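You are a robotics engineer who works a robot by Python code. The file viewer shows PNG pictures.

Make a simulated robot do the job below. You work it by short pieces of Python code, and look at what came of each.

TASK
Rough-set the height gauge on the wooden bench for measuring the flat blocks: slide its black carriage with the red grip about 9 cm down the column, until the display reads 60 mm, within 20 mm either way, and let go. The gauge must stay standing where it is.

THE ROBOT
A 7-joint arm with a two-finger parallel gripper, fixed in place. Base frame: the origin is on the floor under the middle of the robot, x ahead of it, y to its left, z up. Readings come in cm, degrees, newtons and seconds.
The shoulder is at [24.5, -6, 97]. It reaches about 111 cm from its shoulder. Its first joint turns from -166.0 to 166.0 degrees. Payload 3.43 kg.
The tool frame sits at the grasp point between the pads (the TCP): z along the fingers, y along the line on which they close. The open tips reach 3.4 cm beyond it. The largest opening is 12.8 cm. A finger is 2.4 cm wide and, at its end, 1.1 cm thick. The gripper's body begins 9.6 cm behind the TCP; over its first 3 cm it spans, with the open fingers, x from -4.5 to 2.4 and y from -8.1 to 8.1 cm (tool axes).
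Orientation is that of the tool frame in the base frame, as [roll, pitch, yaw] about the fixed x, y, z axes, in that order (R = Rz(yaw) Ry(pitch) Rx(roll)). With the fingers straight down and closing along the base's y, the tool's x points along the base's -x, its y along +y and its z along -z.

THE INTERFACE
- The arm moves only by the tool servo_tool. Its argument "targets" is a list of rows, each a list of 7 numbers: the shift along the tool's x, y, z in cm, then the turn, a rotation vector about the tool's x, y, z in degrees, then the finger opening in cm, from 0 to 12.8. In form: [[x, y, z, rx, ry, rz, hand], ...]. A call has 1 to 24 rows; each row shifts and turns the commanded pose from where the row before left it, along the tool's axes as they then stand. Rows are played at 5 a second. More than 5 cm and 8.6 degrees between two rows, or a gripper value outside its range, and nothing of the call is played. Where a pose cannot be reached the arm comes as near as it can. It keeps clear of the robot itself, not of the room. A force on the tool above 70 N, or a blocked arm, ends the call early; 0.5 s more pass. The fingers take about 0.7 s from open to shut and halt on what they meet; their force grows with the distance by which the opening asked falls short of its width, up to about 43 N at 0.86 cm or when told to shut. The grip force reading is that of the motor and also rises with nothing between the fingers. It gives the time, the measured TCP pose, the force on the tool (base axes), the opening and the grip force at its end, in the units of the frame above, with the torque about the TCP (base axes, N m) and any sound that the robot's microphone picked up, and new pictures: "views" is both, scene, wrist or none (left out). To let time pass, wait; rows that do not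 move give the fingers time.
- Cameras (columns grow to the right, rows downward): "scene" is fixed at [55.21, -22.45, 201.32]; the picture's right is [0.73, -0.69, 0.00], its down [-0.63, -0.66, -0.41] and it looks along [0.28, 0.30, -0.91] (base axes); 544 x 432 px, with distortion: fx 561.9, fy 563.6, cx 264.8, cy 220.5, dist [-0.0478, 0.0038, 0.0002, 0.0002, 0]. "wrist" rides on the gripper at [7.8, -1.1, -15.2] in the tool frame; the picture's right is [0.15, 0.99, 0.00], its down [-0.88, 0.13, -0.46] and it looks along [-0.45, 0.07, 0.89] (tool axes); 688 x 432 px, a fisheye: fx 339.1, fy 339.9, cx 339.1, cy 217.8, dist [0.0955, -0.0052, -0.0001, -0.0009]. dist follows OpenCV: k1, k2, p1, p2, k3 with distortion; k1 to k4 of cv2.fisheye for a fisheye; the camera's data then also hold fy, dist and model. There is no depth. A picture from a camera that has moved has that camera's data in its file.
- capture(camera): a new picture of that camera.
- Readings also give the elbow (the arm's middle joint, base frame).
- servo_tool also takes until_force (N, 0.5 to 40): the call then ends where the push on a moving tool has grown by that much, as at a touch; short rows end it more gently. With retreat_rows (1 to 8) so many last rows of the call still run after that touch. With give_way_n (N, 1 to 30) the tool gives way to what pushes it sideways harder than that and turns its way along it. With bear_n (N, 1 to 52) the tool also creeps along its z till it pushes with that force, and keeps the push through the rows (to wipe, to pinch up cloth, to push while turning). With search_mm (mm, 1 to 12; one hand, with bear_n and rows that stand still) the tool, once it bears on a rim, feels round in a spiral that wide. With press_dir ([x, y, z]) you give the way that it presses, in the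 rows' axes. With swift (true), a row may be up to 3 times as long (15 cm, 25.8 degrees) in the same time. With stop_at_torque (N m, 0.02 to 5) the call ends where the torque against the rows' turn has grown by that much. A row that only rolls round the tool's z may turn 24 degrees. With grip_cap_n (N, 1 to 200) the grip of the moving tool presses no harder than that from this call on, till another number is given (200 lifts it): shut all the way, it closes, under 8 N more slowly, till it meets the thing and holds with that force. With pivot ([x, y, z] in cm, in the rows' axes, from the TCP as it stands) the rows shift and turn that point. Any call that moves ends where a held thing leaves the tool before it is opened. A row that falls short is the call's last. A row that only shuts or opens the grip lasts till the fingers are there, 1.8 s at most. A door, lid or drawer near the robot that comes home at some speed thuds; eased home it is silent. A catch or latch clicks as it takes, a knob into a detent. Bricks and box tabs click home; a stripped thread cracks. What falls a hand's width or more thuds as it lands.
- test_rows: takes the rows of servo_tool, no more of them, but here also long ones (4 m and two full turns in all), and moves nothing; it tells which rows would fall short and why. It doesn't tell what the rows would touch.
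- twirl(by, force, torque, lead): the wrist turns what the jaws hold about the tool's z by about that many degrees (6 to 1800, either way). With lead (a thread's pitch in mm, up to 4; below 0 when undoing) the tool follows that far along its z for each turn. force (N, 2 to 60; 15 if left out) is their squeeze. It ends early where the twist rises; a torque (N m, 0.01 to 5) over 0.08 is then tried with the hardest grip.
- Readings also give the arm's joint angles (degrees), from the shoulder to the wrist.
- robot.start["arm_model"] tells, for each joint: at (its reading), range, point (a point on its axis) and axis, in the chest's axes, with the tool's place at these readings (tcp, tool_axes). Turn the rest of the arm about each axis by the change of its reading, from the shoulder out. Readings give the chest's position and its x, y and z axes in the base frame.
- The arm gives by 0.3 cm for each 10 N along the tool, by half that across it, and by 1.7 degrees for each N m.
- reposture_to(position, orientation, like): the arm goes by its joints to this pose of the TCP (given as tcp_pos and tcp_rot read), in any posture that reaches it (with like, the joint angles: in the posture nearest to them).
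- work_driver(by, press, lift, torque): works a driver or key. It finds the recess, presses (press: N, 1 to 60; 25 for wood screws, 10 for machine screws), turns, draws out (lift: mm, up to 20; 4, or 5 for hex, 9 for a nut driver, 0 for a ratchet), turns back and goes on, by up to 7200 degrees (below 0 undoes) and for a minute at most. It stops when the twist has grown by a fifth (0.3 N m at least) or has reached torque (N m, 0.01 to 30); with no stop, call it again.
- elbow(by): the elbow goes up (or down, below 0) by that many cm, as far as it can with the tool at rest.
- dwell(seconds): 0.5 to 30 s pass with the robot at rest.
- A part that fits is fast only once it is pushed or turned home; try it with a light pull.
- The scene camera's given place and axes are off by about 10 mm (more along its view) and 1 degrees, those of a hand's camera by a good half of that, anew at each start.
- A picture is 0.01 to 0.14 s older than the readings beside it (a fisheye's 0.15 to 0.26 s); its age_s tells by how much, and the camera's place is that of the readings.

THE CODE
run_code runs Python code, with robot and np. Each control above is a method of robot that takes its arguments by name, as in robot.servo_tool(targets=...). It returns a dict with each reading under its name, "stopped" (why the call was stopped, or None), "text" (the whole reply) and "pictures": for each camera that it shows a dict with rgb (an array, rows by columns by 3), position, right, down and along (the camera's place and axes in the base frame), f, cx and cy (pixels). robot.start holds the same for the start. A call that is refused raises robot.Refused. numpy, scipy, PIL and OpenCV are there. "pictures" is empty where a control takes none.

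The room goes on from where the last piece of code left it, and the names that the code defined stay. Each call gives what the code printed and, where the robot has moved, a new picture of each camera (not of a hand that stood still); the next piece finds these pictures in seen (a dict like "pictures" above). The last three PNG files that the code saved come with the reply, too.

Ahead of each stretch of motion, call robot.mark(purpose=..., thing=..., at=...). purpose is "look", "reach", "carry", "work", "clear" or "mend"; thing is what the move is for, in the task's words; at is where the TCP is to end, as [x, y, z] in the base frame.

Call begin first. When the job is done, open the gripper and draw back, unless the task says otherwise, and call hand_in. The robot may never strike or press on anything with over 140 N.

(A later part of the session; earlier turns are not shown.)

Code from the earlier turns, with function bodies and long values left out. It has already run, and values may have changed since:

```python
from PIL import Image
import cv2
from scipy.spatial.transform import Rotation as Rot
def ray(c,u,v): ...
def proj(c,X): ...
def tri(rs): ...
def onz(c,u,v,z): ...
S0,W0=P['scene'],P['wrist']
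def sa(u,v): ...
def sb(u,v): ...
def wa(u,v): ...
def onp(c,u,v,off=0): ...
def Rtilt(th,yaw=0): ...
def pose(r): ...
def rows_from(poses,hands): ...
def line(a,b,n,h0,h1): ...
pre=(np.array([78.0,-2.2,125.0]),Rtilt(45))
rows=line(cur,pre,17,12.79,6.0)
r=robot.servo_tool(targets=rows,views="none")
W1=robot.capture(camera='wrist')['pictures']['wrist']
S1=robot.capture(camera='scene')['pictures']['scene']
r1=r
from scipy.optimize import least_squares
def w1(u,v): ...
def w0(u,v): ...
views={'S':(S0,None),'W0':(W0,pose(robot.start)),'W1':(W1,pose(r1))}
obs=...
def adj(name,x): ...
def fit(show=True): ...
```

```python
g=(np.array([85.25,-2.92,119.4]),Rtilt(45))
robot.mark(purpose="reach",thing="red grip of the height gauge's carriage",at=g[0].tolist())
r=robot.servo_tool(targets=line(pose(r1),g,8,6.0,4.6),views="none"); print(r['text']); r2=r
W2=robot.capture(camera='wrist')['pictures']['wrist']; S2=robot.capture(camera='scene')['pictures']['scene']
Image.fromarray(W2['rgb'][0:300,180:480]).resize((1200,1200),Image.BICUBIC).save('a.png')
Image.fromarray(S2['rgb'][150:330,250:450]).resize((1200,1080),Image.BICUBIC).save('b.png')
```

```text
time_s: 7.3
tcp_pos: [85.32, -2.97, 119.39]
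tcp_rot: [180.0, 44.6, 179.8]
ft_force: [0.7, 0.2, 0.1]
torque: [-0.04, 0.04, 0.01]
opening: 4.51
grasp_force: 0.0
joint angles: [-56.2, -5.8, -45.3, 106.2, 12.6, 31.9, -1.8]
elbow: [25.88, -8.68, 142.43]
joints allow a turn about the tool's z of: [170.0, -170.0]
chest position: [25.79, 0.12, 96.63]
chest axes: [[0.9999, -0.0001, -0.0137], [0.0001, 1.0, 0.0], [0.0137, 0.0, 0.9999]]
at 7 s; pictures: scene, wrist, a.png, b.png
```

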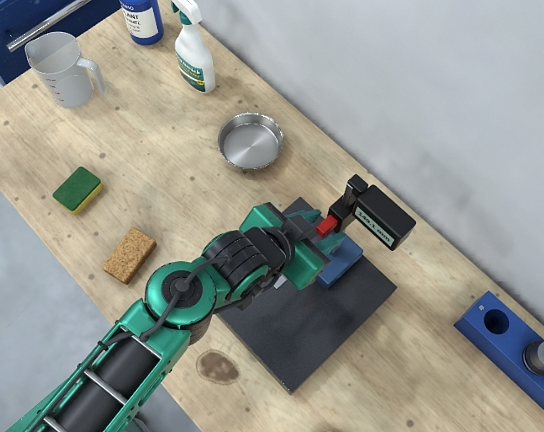

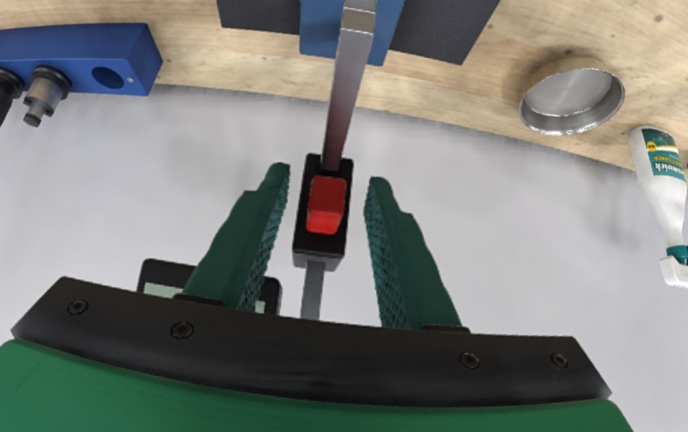

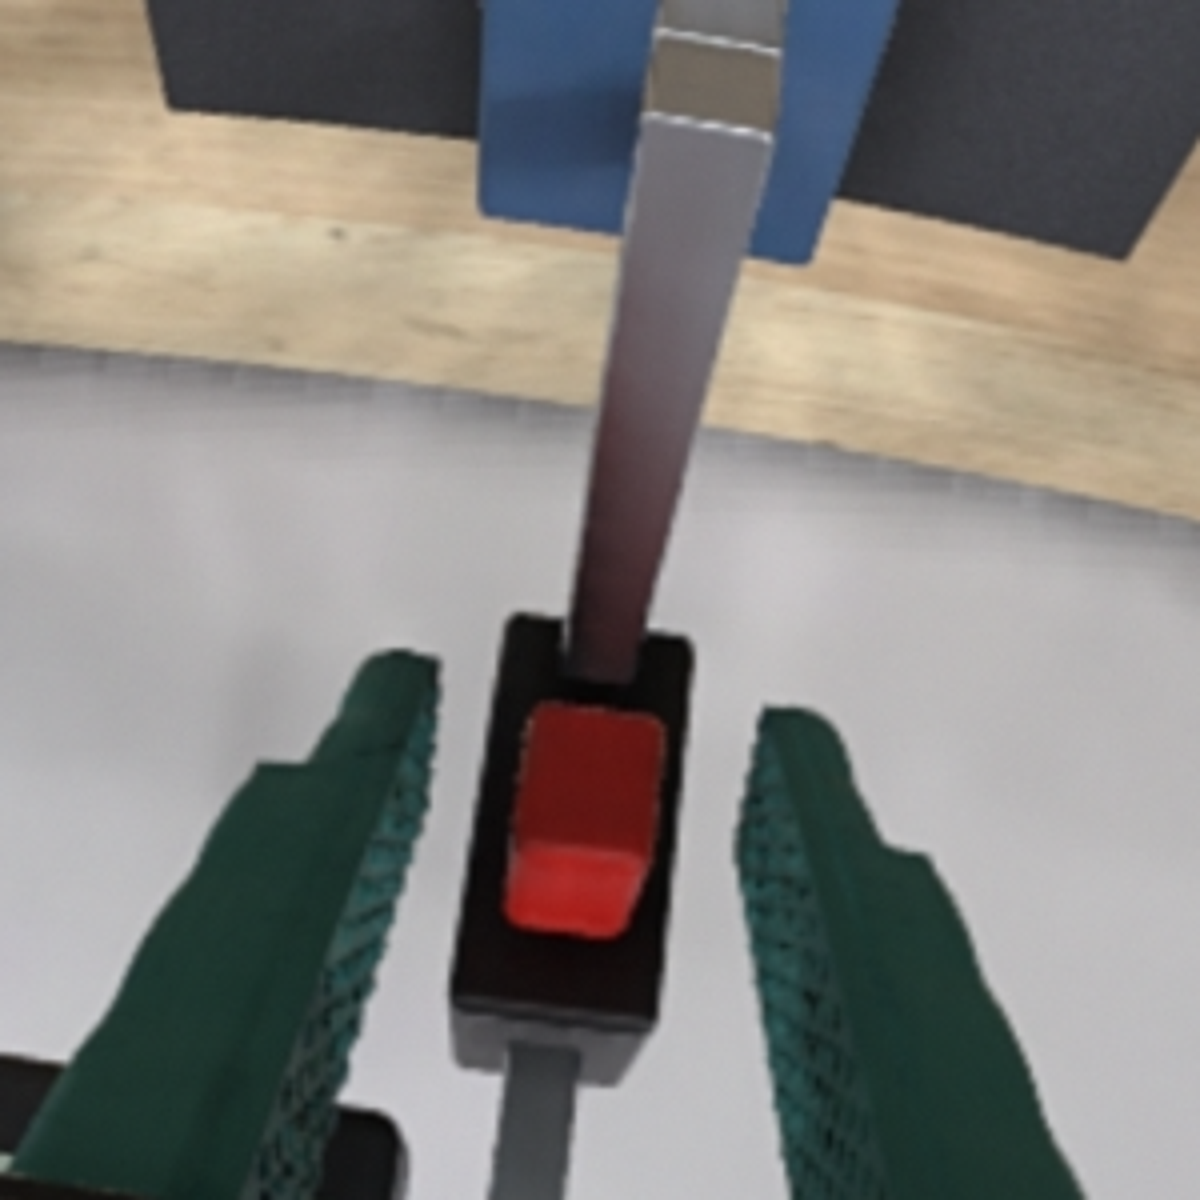

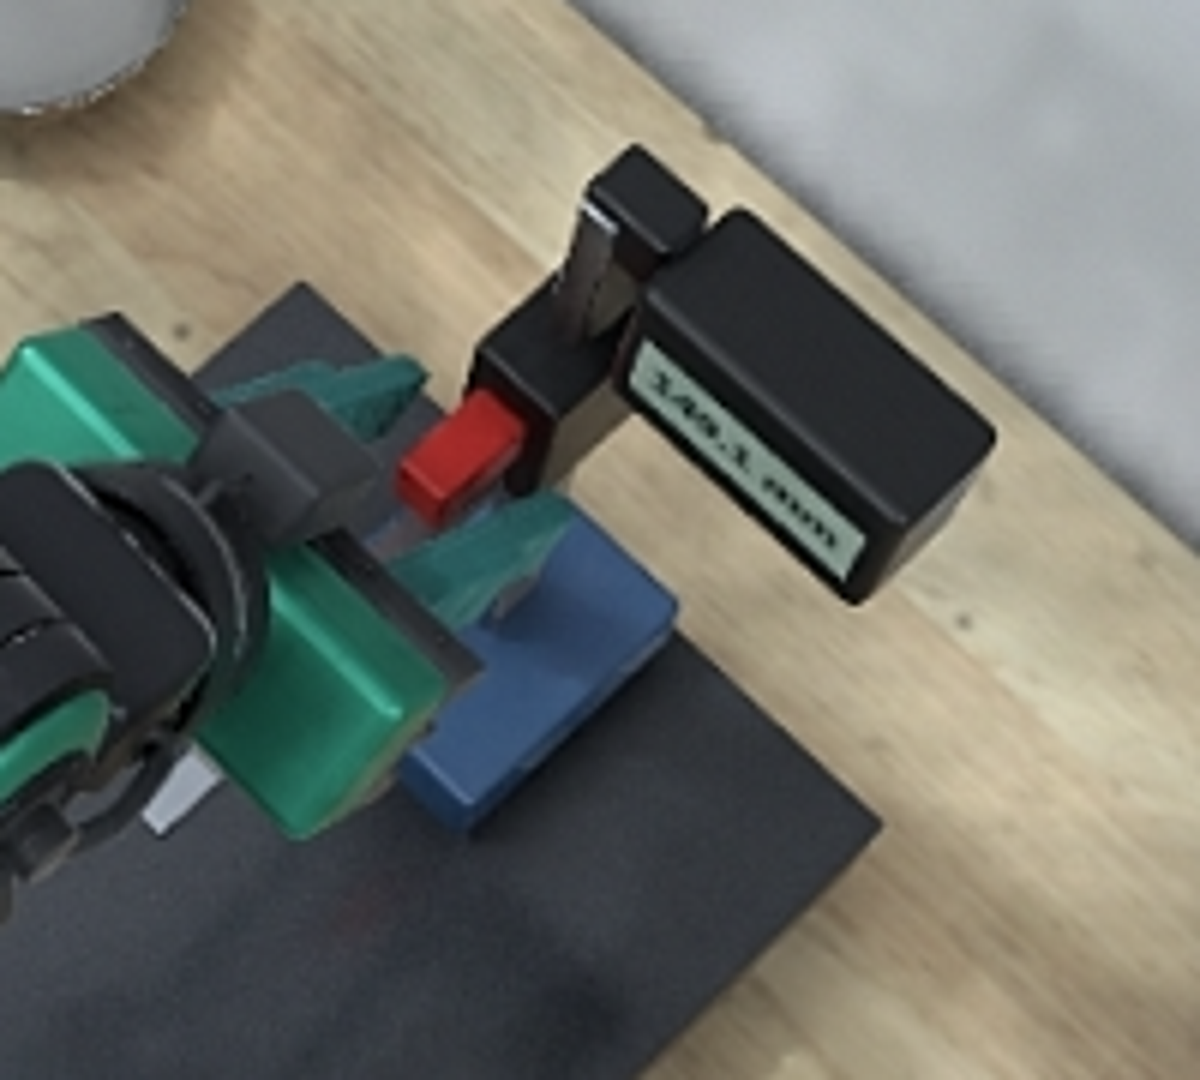

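```python
views['W2']=(W2,pose(r2))
for n,p in dict(pfr=(168,108),pfl=(1127,262),dot2=(338,234),bfr=(478,214),armend=(708,124),redft=(579,848),redfb=(598,708),redbt=(564,933),carft=(554,1010)).items(): obs[n]['W2']=w1(*p)
xs=fit()
p,R=pose(r2)
print(p+R.apply([[-1.2,0,3.4],[1.2,0,3.4]]))
Sc=adj('S',xs)
def ony(c,u,v,y):
    o,d=ray(c,u,v); return (o+d*(y-o[1])/d[1]).round(2)
print(ony(Sc,*sa(425,378),-2.97+2.25))
```

```text
[-0.34  0.42  2.3  -0.81  0.18  0.19  0.12  0.55  0.54 -0.22 -0.75 -0.71
  1.39  3.39]
knot [61.64 -1.6  84.64] [60.55 -3.03 89.13] [0.35 0.38 0.97]
pnr [ 68.75 -16.31  90.45] [ 67.49 -16.96  94.52] [0.34 0.24 0.81]
pnl [68.38 11.82 91.78] [67.28 10.61 94.59] [0.35 0.39 0.73]
pfr [ 95.79 -16.91  96.06] [ 97.06 -16.91  95.15] [0.43 0.19 0.5 ]
pfl [97.41 10.81 94.3 ] [96.88 10.71 95.29] [0.55 0.27 0.58]
dot [94.62 14.05 89.2 ] [93.79 13.49 90.84] [0.61 0.34 0.77]
dot2 [105.4  -13.83  91.19] [106.59 -13.66  90.63] [0.59 0.18 0.59]
bnr [87.69 -7.05 95.98] [86.46 -7.4  98.35] [0.39 0.2  0.64]
bnl [87.53  1.01 96.42] [86.57  1.42 98.15] [0.54 0.16 0.64]
bfr [95.73 -7.68 98.93] [96.43 -7.41 98.58] [0.44 0.12 0.47]
armend [ 78.    -3.27 114.73] [ 78.1   -2.94 114.64] [0.25 0.07 0.33]
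redft [ 85.55  -3.38 119.17] [ 85.83  -2.96 118.91] [0.29 0.07 0.24]
redfb [ 85.48  -3.41 117.21] [ 85.73  -2.98 117.  ] [0.28 0.07 0.26]
redbt [ 88.55  -3.45 119.46] [ 88.91  -2.95 119.22] [0.3  0.07 0.24]
carft [ 88.91  -3.44 120.52] [ 89.26  -2.95 120.3 ] [0.29 0.07 0.23]
coltop [ 90.51  -3.41 128.11] [ 90.97  -2.95 127.9 ] [0.31 0.09 0.21]
lcd_tl [ 89.55  -6.14 126.63] [ 90.05  -5.72 126.41] [0.3  0.09 0.22]
lcd_bl [ 89.65  -6.06 123.7 ] [ 90.13  -5.7  123.45] [0.3  0.09 0.24]
{'prior': [-0.3, 0.4, 2.3, -1.0, 0.2, 0.2, 0.2, 1.1, 1.1, -0.4, -1.5, -1.4, 2.0, -0.1], 'knotS': [-1.5, 0.0], 'knotW0': [-1.1, 0.6], 'tip1': [-2.3, -0.6], 'tip2': [2.0, 0.7], 'tip3': [1.4, 0.4], 'tip5': [-1.2, -0.3]}
[[ 88.56173189  -2.98131582 117.81169511]
 [ 86.85287979  -2.97535078 116.12652778]]
[ 88.34  -0.72 118.24]
at 7 s; pictures: none, as the robot has not moved
```

```python
r=robot.servo_tool(targets=[[0,0,0,0,0,0,0]],grip_cap_n=28,views="none"); print(r['text']); r3=r
def look():
    W=robot.capture(camera='wrist')['pictures']['wrist']; S=robot.capture(camera='scene')['pictures']['scene']
    Image.fromarray(W['rgb'][0:330,150:480]).resize((990,990),Image.BICUBIC).save('a.png')
    Image.fromarray(S['rgb'][150:330,250:450]).resize((1200,1080),Image.BICUBIC).save('b.png')
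    return W,S
W3,S3=look()
```

```text
time_s: 9.3
tcp_pos: [85.27, -3.02, 119.34]
tcp_rot: [179.9, 44.8, 179.9]
ft_force: [-1.7, 1.1, 0.2]
mean force: [-0.56, 0.22, 0.08]
torque: [-0.18, 0.14, -0.15]
opening: 1.78
grasp_force: 27.0
joint angles: [-56.1, -5.9, -45.2, 106.4, 12.7, 31.8, -1.9]
elbow: [25.98, -9.16, 142.59]
joints allow a turn about the tool's z of: [170.0, -170.0]
chest position: [25.79, 0.12, 96.63]
chest axes: [[0.9999, -0.0001, -0.0138], [0.0001, 1.0, 0.0], [0.0138, 0.0, 0.9999]]
at 9 s; pictures: scene, wrist, a.png, b.png
```

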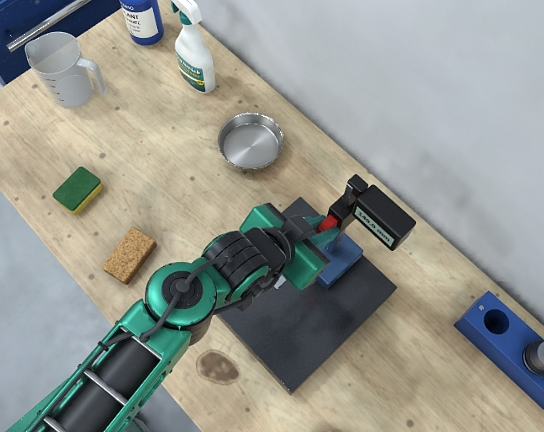

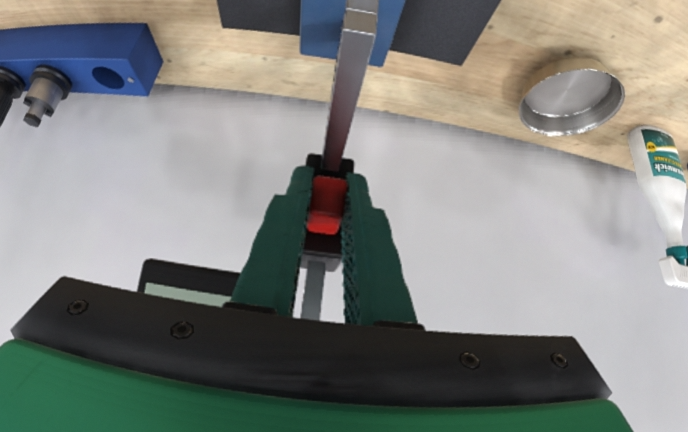

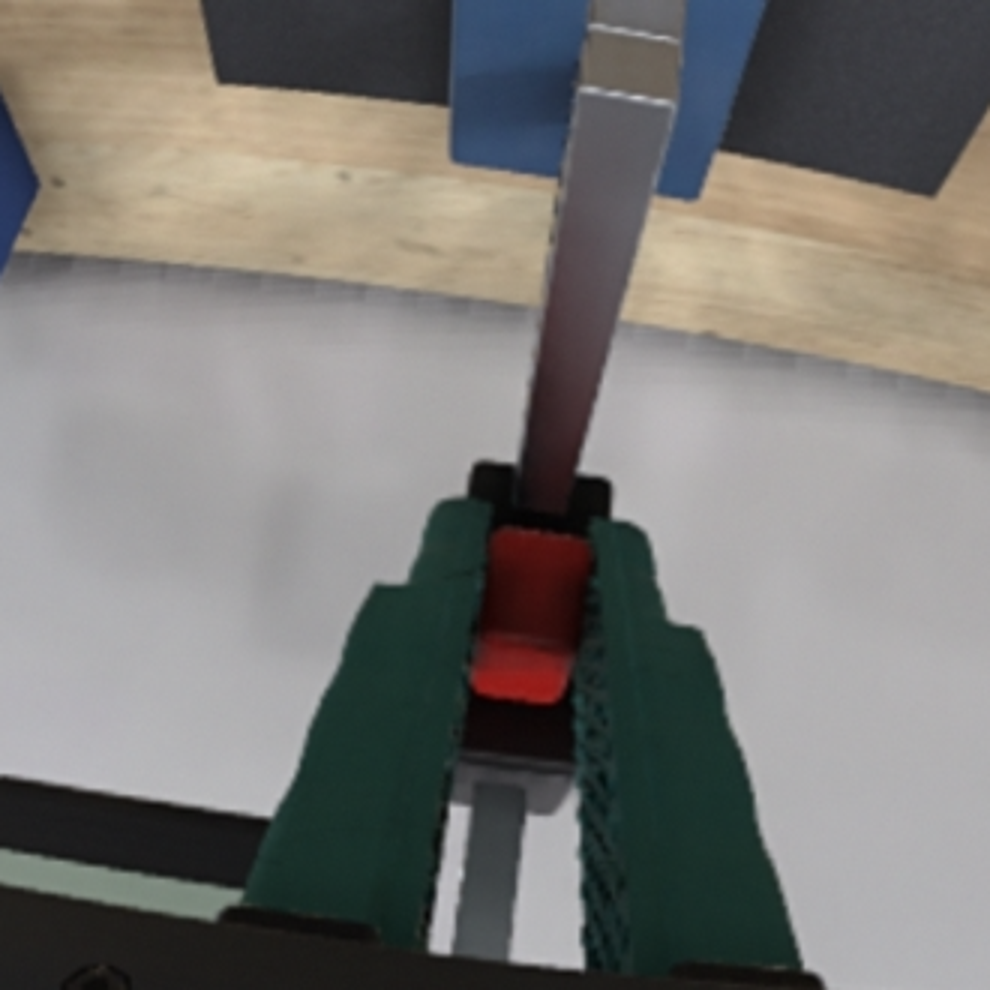

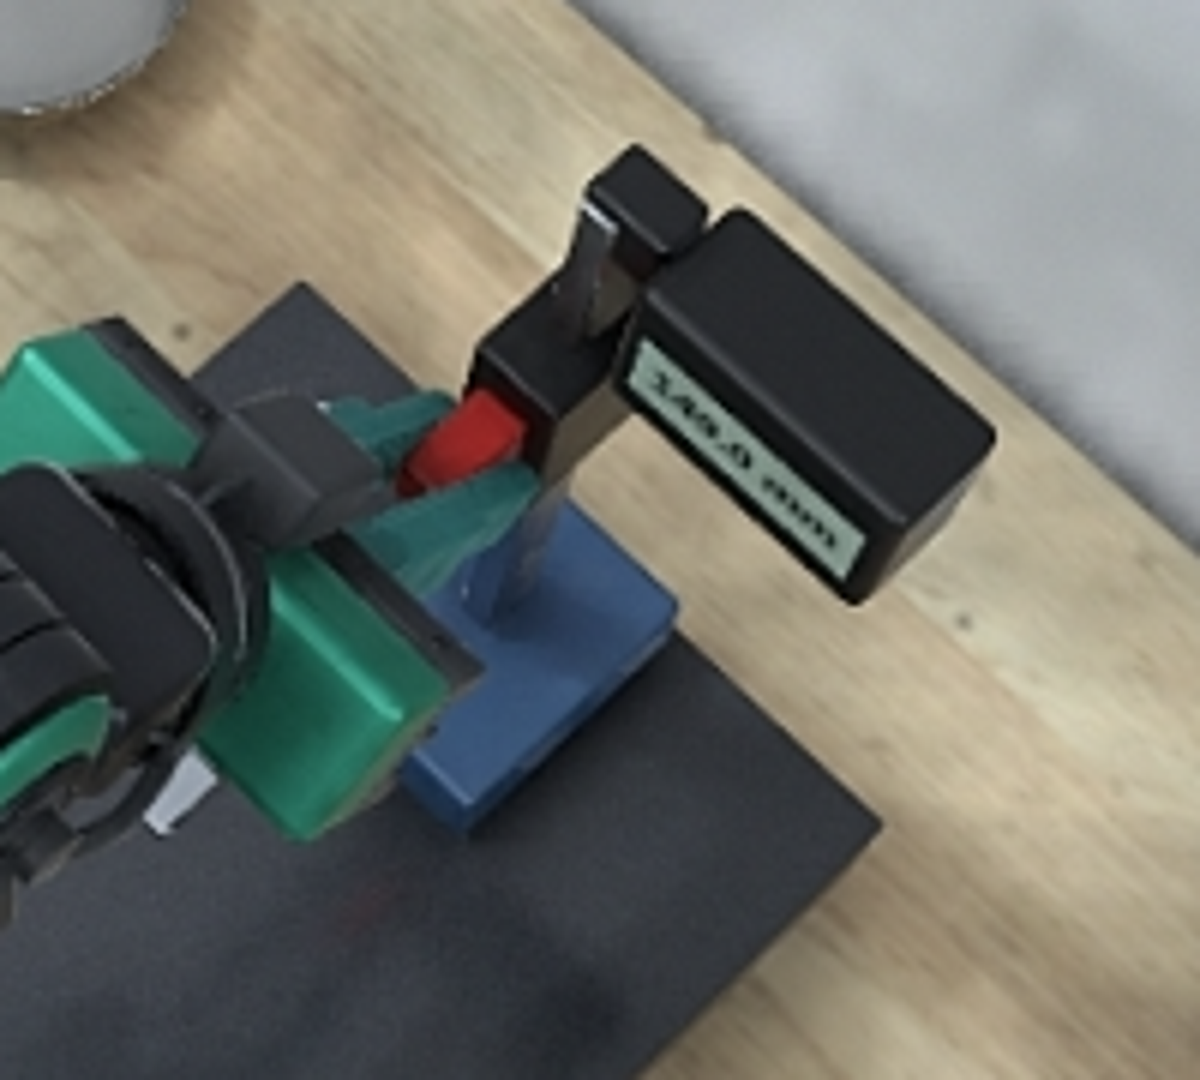

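```python
a=(pose(r3)[0],Rtilt(45.1)); b=(a[0]+[0,0,-9.0],a[1])
robot.mark(purpose="work",thing="black carriage with the red grip, slid down the column",at=b[0].tolist())
w=np.minimum(1,np.minimum(np.arange(1,23),np.arange(22,0,-1))/3); s=np.r_[0,np.cumsum(w)/w.sum()]
rows=rows_from([(a[0]+(b[0]-a[0])*k,a[1]) for k in s],[0]*22)
r=robot.servo_tool(targets=rows,until_force=22,views="none"); print(r['text'],r['stopped']); r4=r
W4,S4=look()
```

```text
time_s: 14.0
tcp_pos: [85.22, -3.02, 110.31]
tcp_rot: [180.0, 44.9, 179.9]
ft_force: [3.3, -2.0, 2.0]
torque: [-0.08, -0.04, -0.04]
opening: 1.77
grasp_force: 26.8
joint angles: [-53.4, -1.9, -46.9, 116.7, 6.0, 19.0, 1.7]
elbow: [27.61, -6.97, 142.3]
joints allow a turn about the tool's z of: [170.0, -170.0]
chest position: [25.79, 0.11, 96.63]
chest axes: [[0.9999, 0.0, -0.0138], [0.0, 1.0, 0.0001], [0.0138, -0.0001, 0.9999]] None
at 14 s; pictures: scene, wrist, a.png, b.png
```

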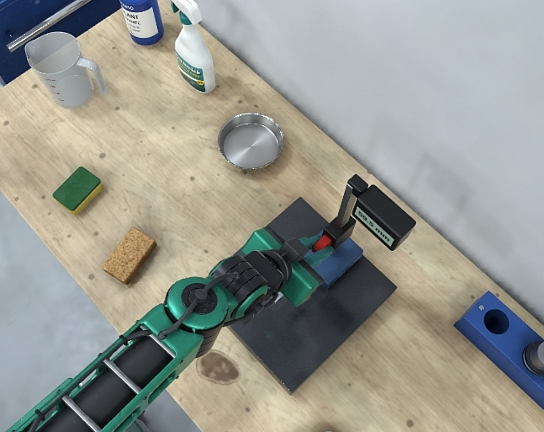

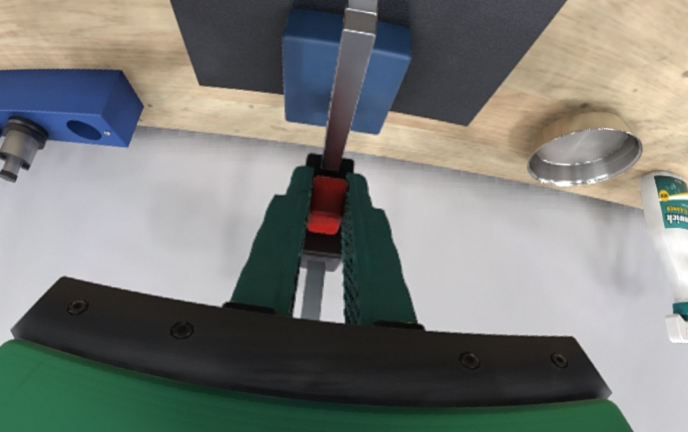

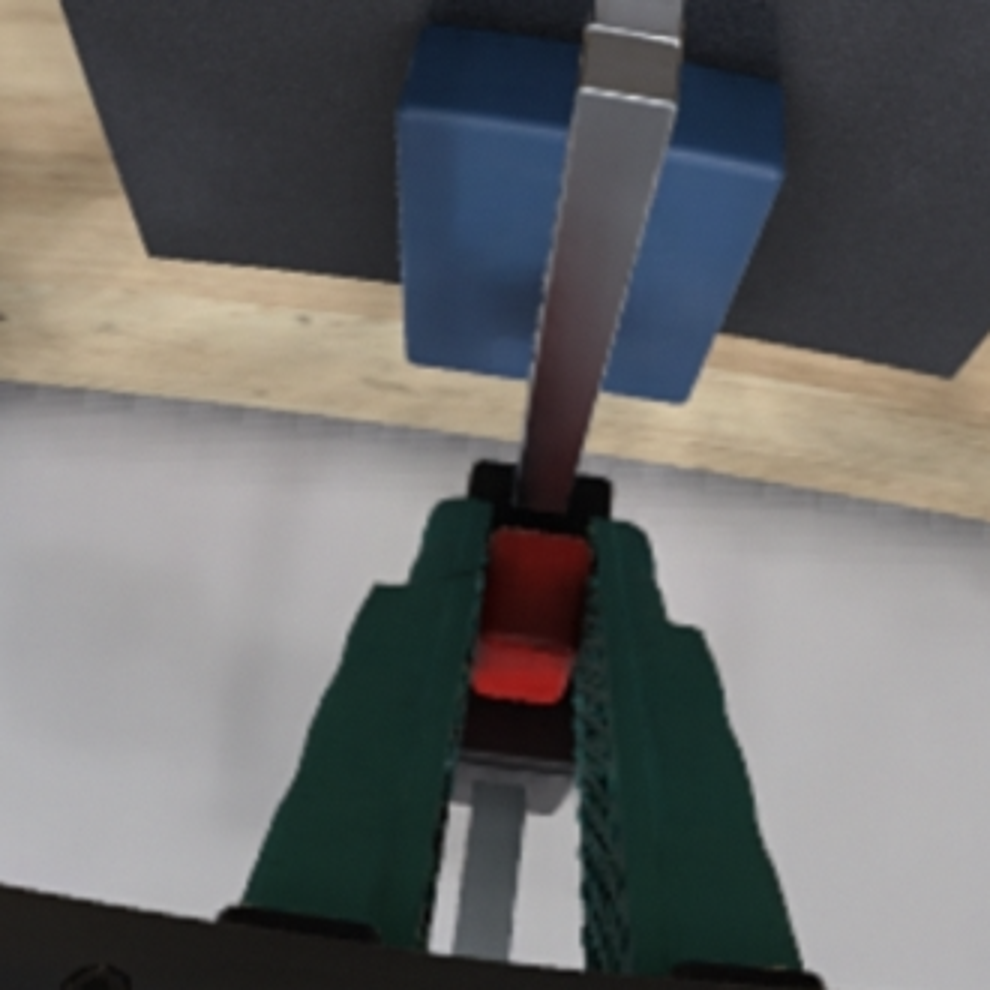

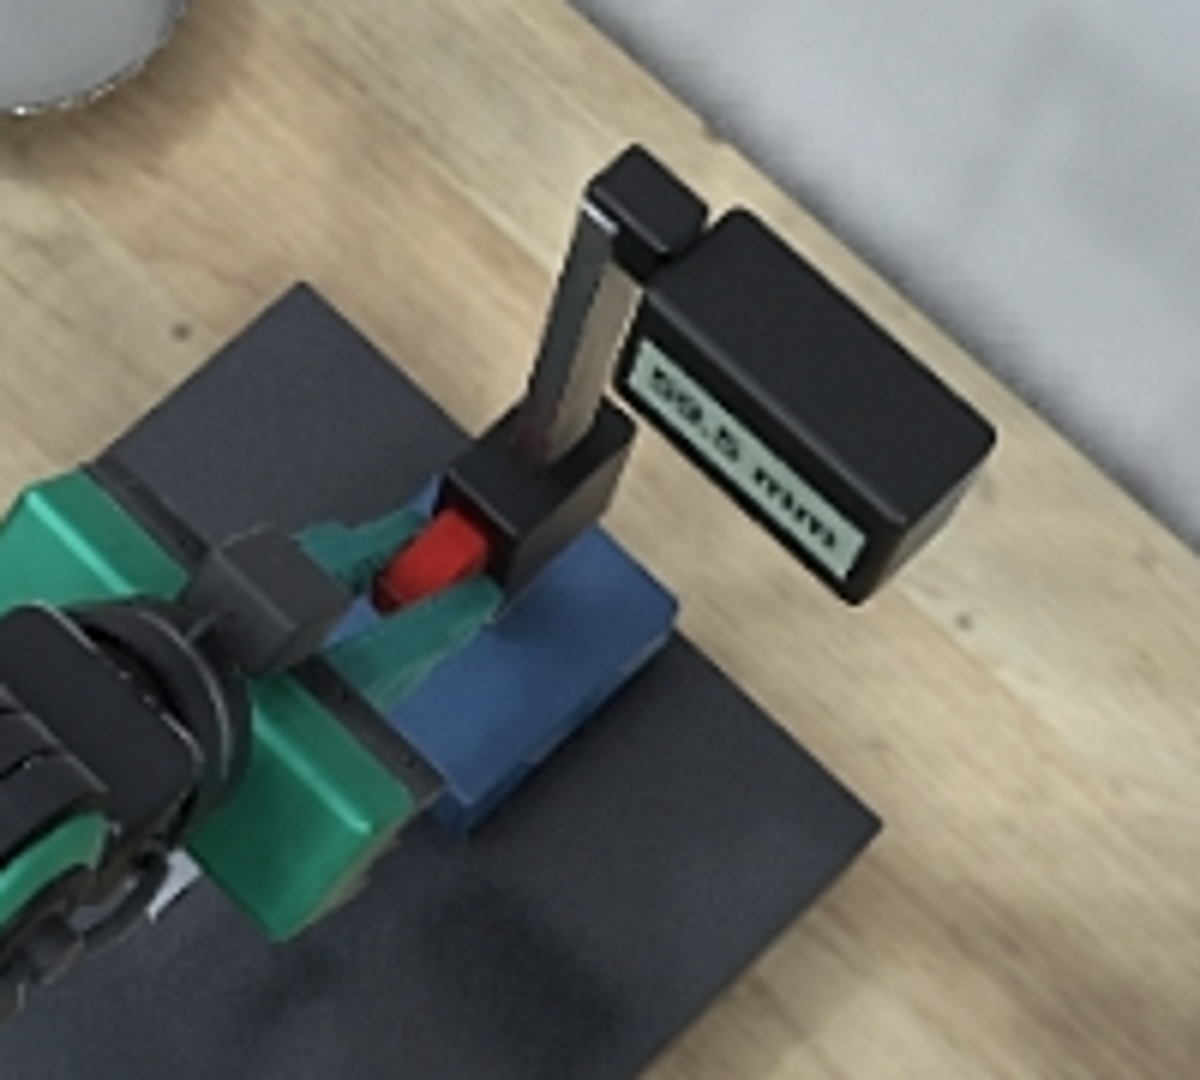

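```python
a=(pose(r4)[0],Rtilt(45)); b=(a[0]+a[1].apply([0,0,-16]),a[1])
robot.mark(purpose="clear",thing="red grip of the height gauge's carriage",at=b[0].tolist())
r=robot.servo_tool(targets=[[0,0,0,0,0,0,5.0]]+line(a,b,8,5.0,8.0),views="none"); print(r['text'],r['stopped'])
W5,S5=look()
d=np.abs(cv2.GaussianBlur(S5['rgb'],(5,5),0).astype(int)-cv2.GaussianBlur(S0['rgb'],(5,5),0)).max(2)
Image.fromarray(np.clip(d*4,0,255).astype(np.uint8)).resize((1088,864)).save('c.png')
```

```text
time_s: 18.3
tcp_pos: [74.05, -2.89, 121.28]
tcp_rot: [179.6, 44.8, 179.8]
ft_force: [0.5, 1.1, 0.3]
torque: [0.0, 0.0, -0.01]
opening: 7.87
grasp_force: 0.1
joint angles: [-53.6, -22.0, -26.1, 115.9, 33.4, 34.3, -6.1]
elbow: [17.9, -18.19, 140.52]
joints allow a turn about the tool's z of: [180.0, -170.0]
chest position: [25.79, 0.12, 96.63]
chest axes: [[0.9999, 0.0, -0.0137], [0.0, 1.0, 0.0], [0.0137, 0.0, 0.9999]] None
at 18 s; pictures: scene, wrist, a.png, b.png, c.png
```

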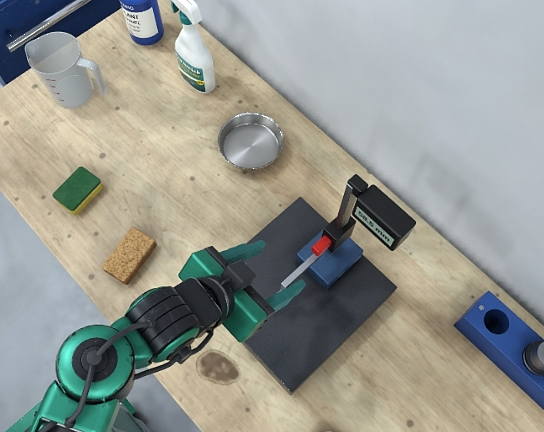

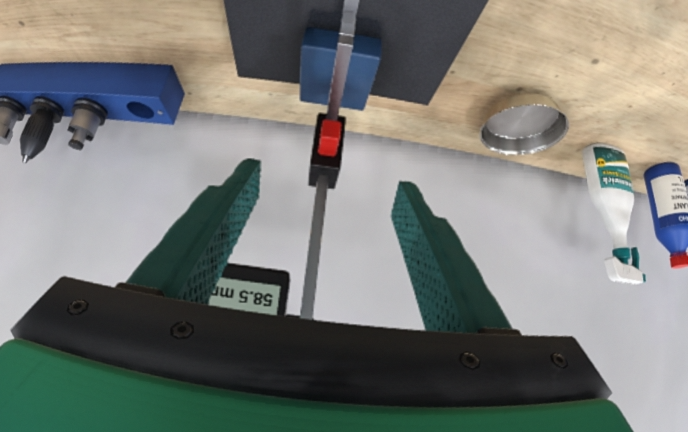

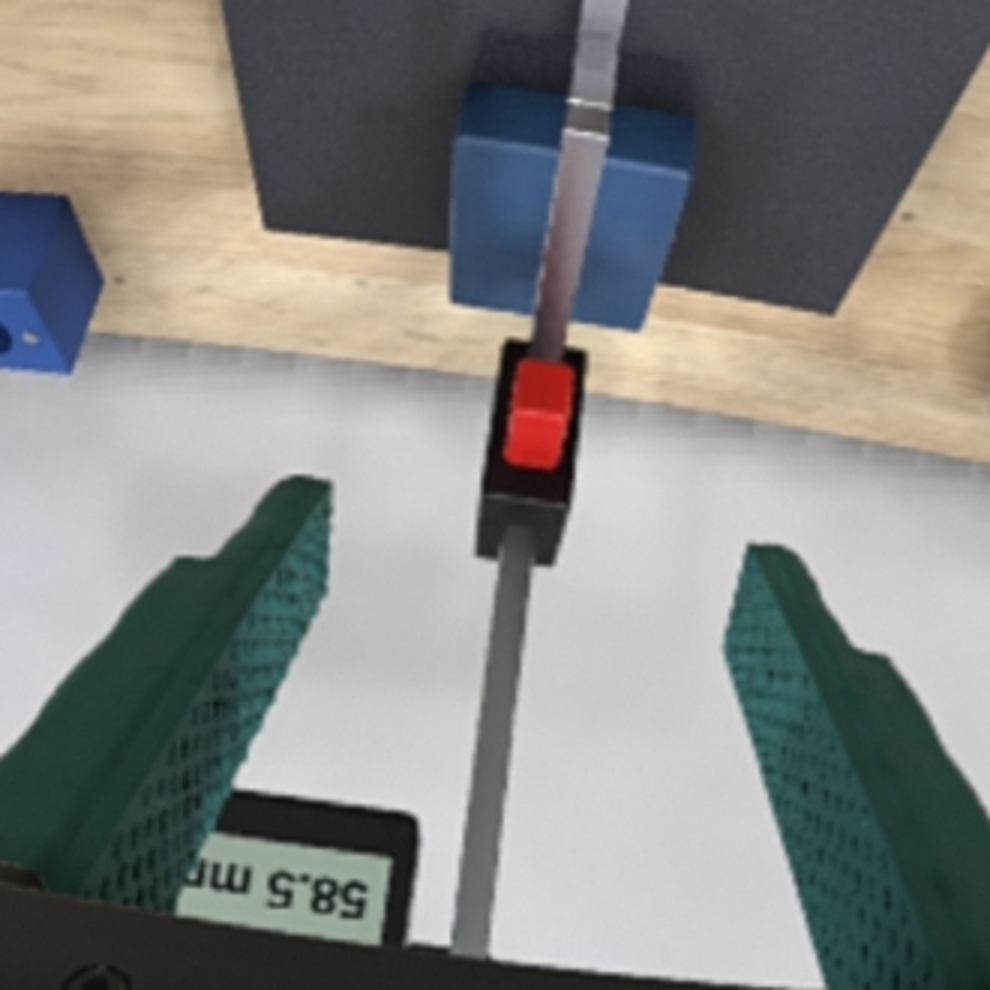

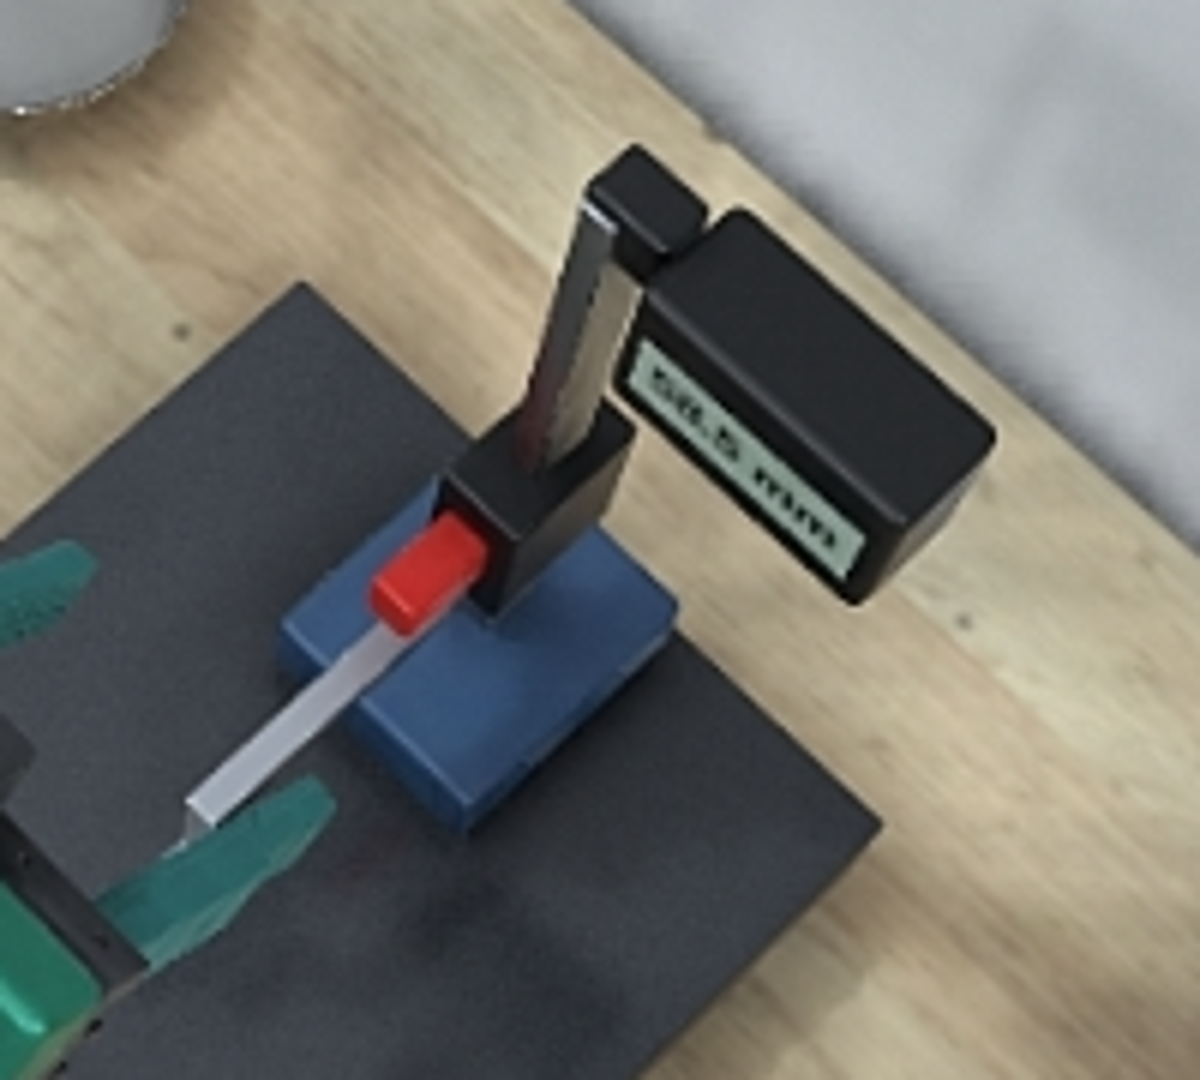

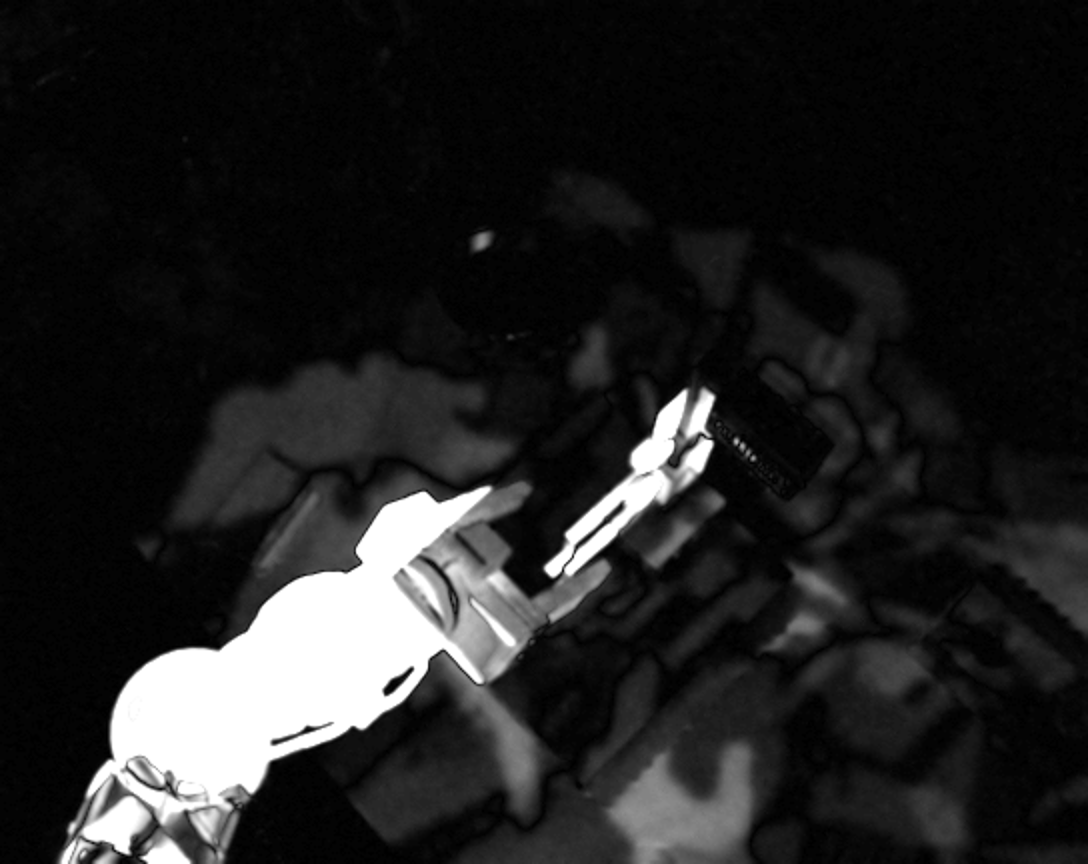

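```python
print(robot.dwell(seconds=1.0)['time_s'])
```

```text
19.3
at 19 s; pictures: scene, wrist
```

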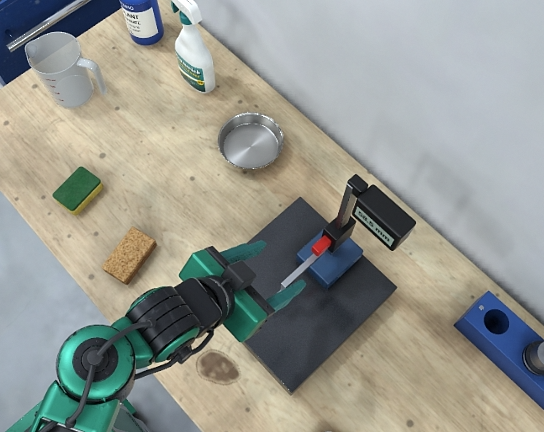

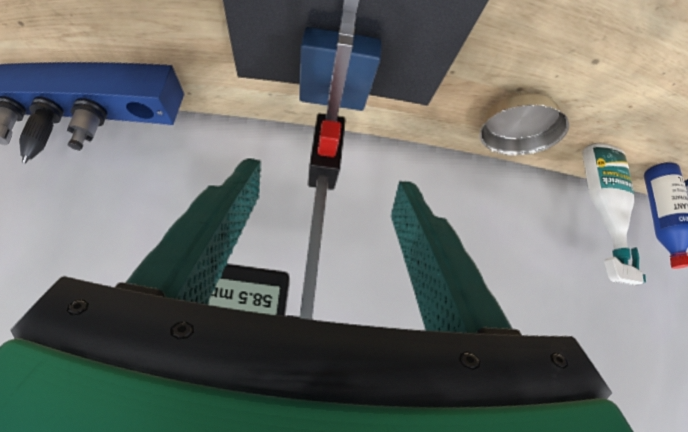

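Request:
hand_in()

```text
Handed in.
```

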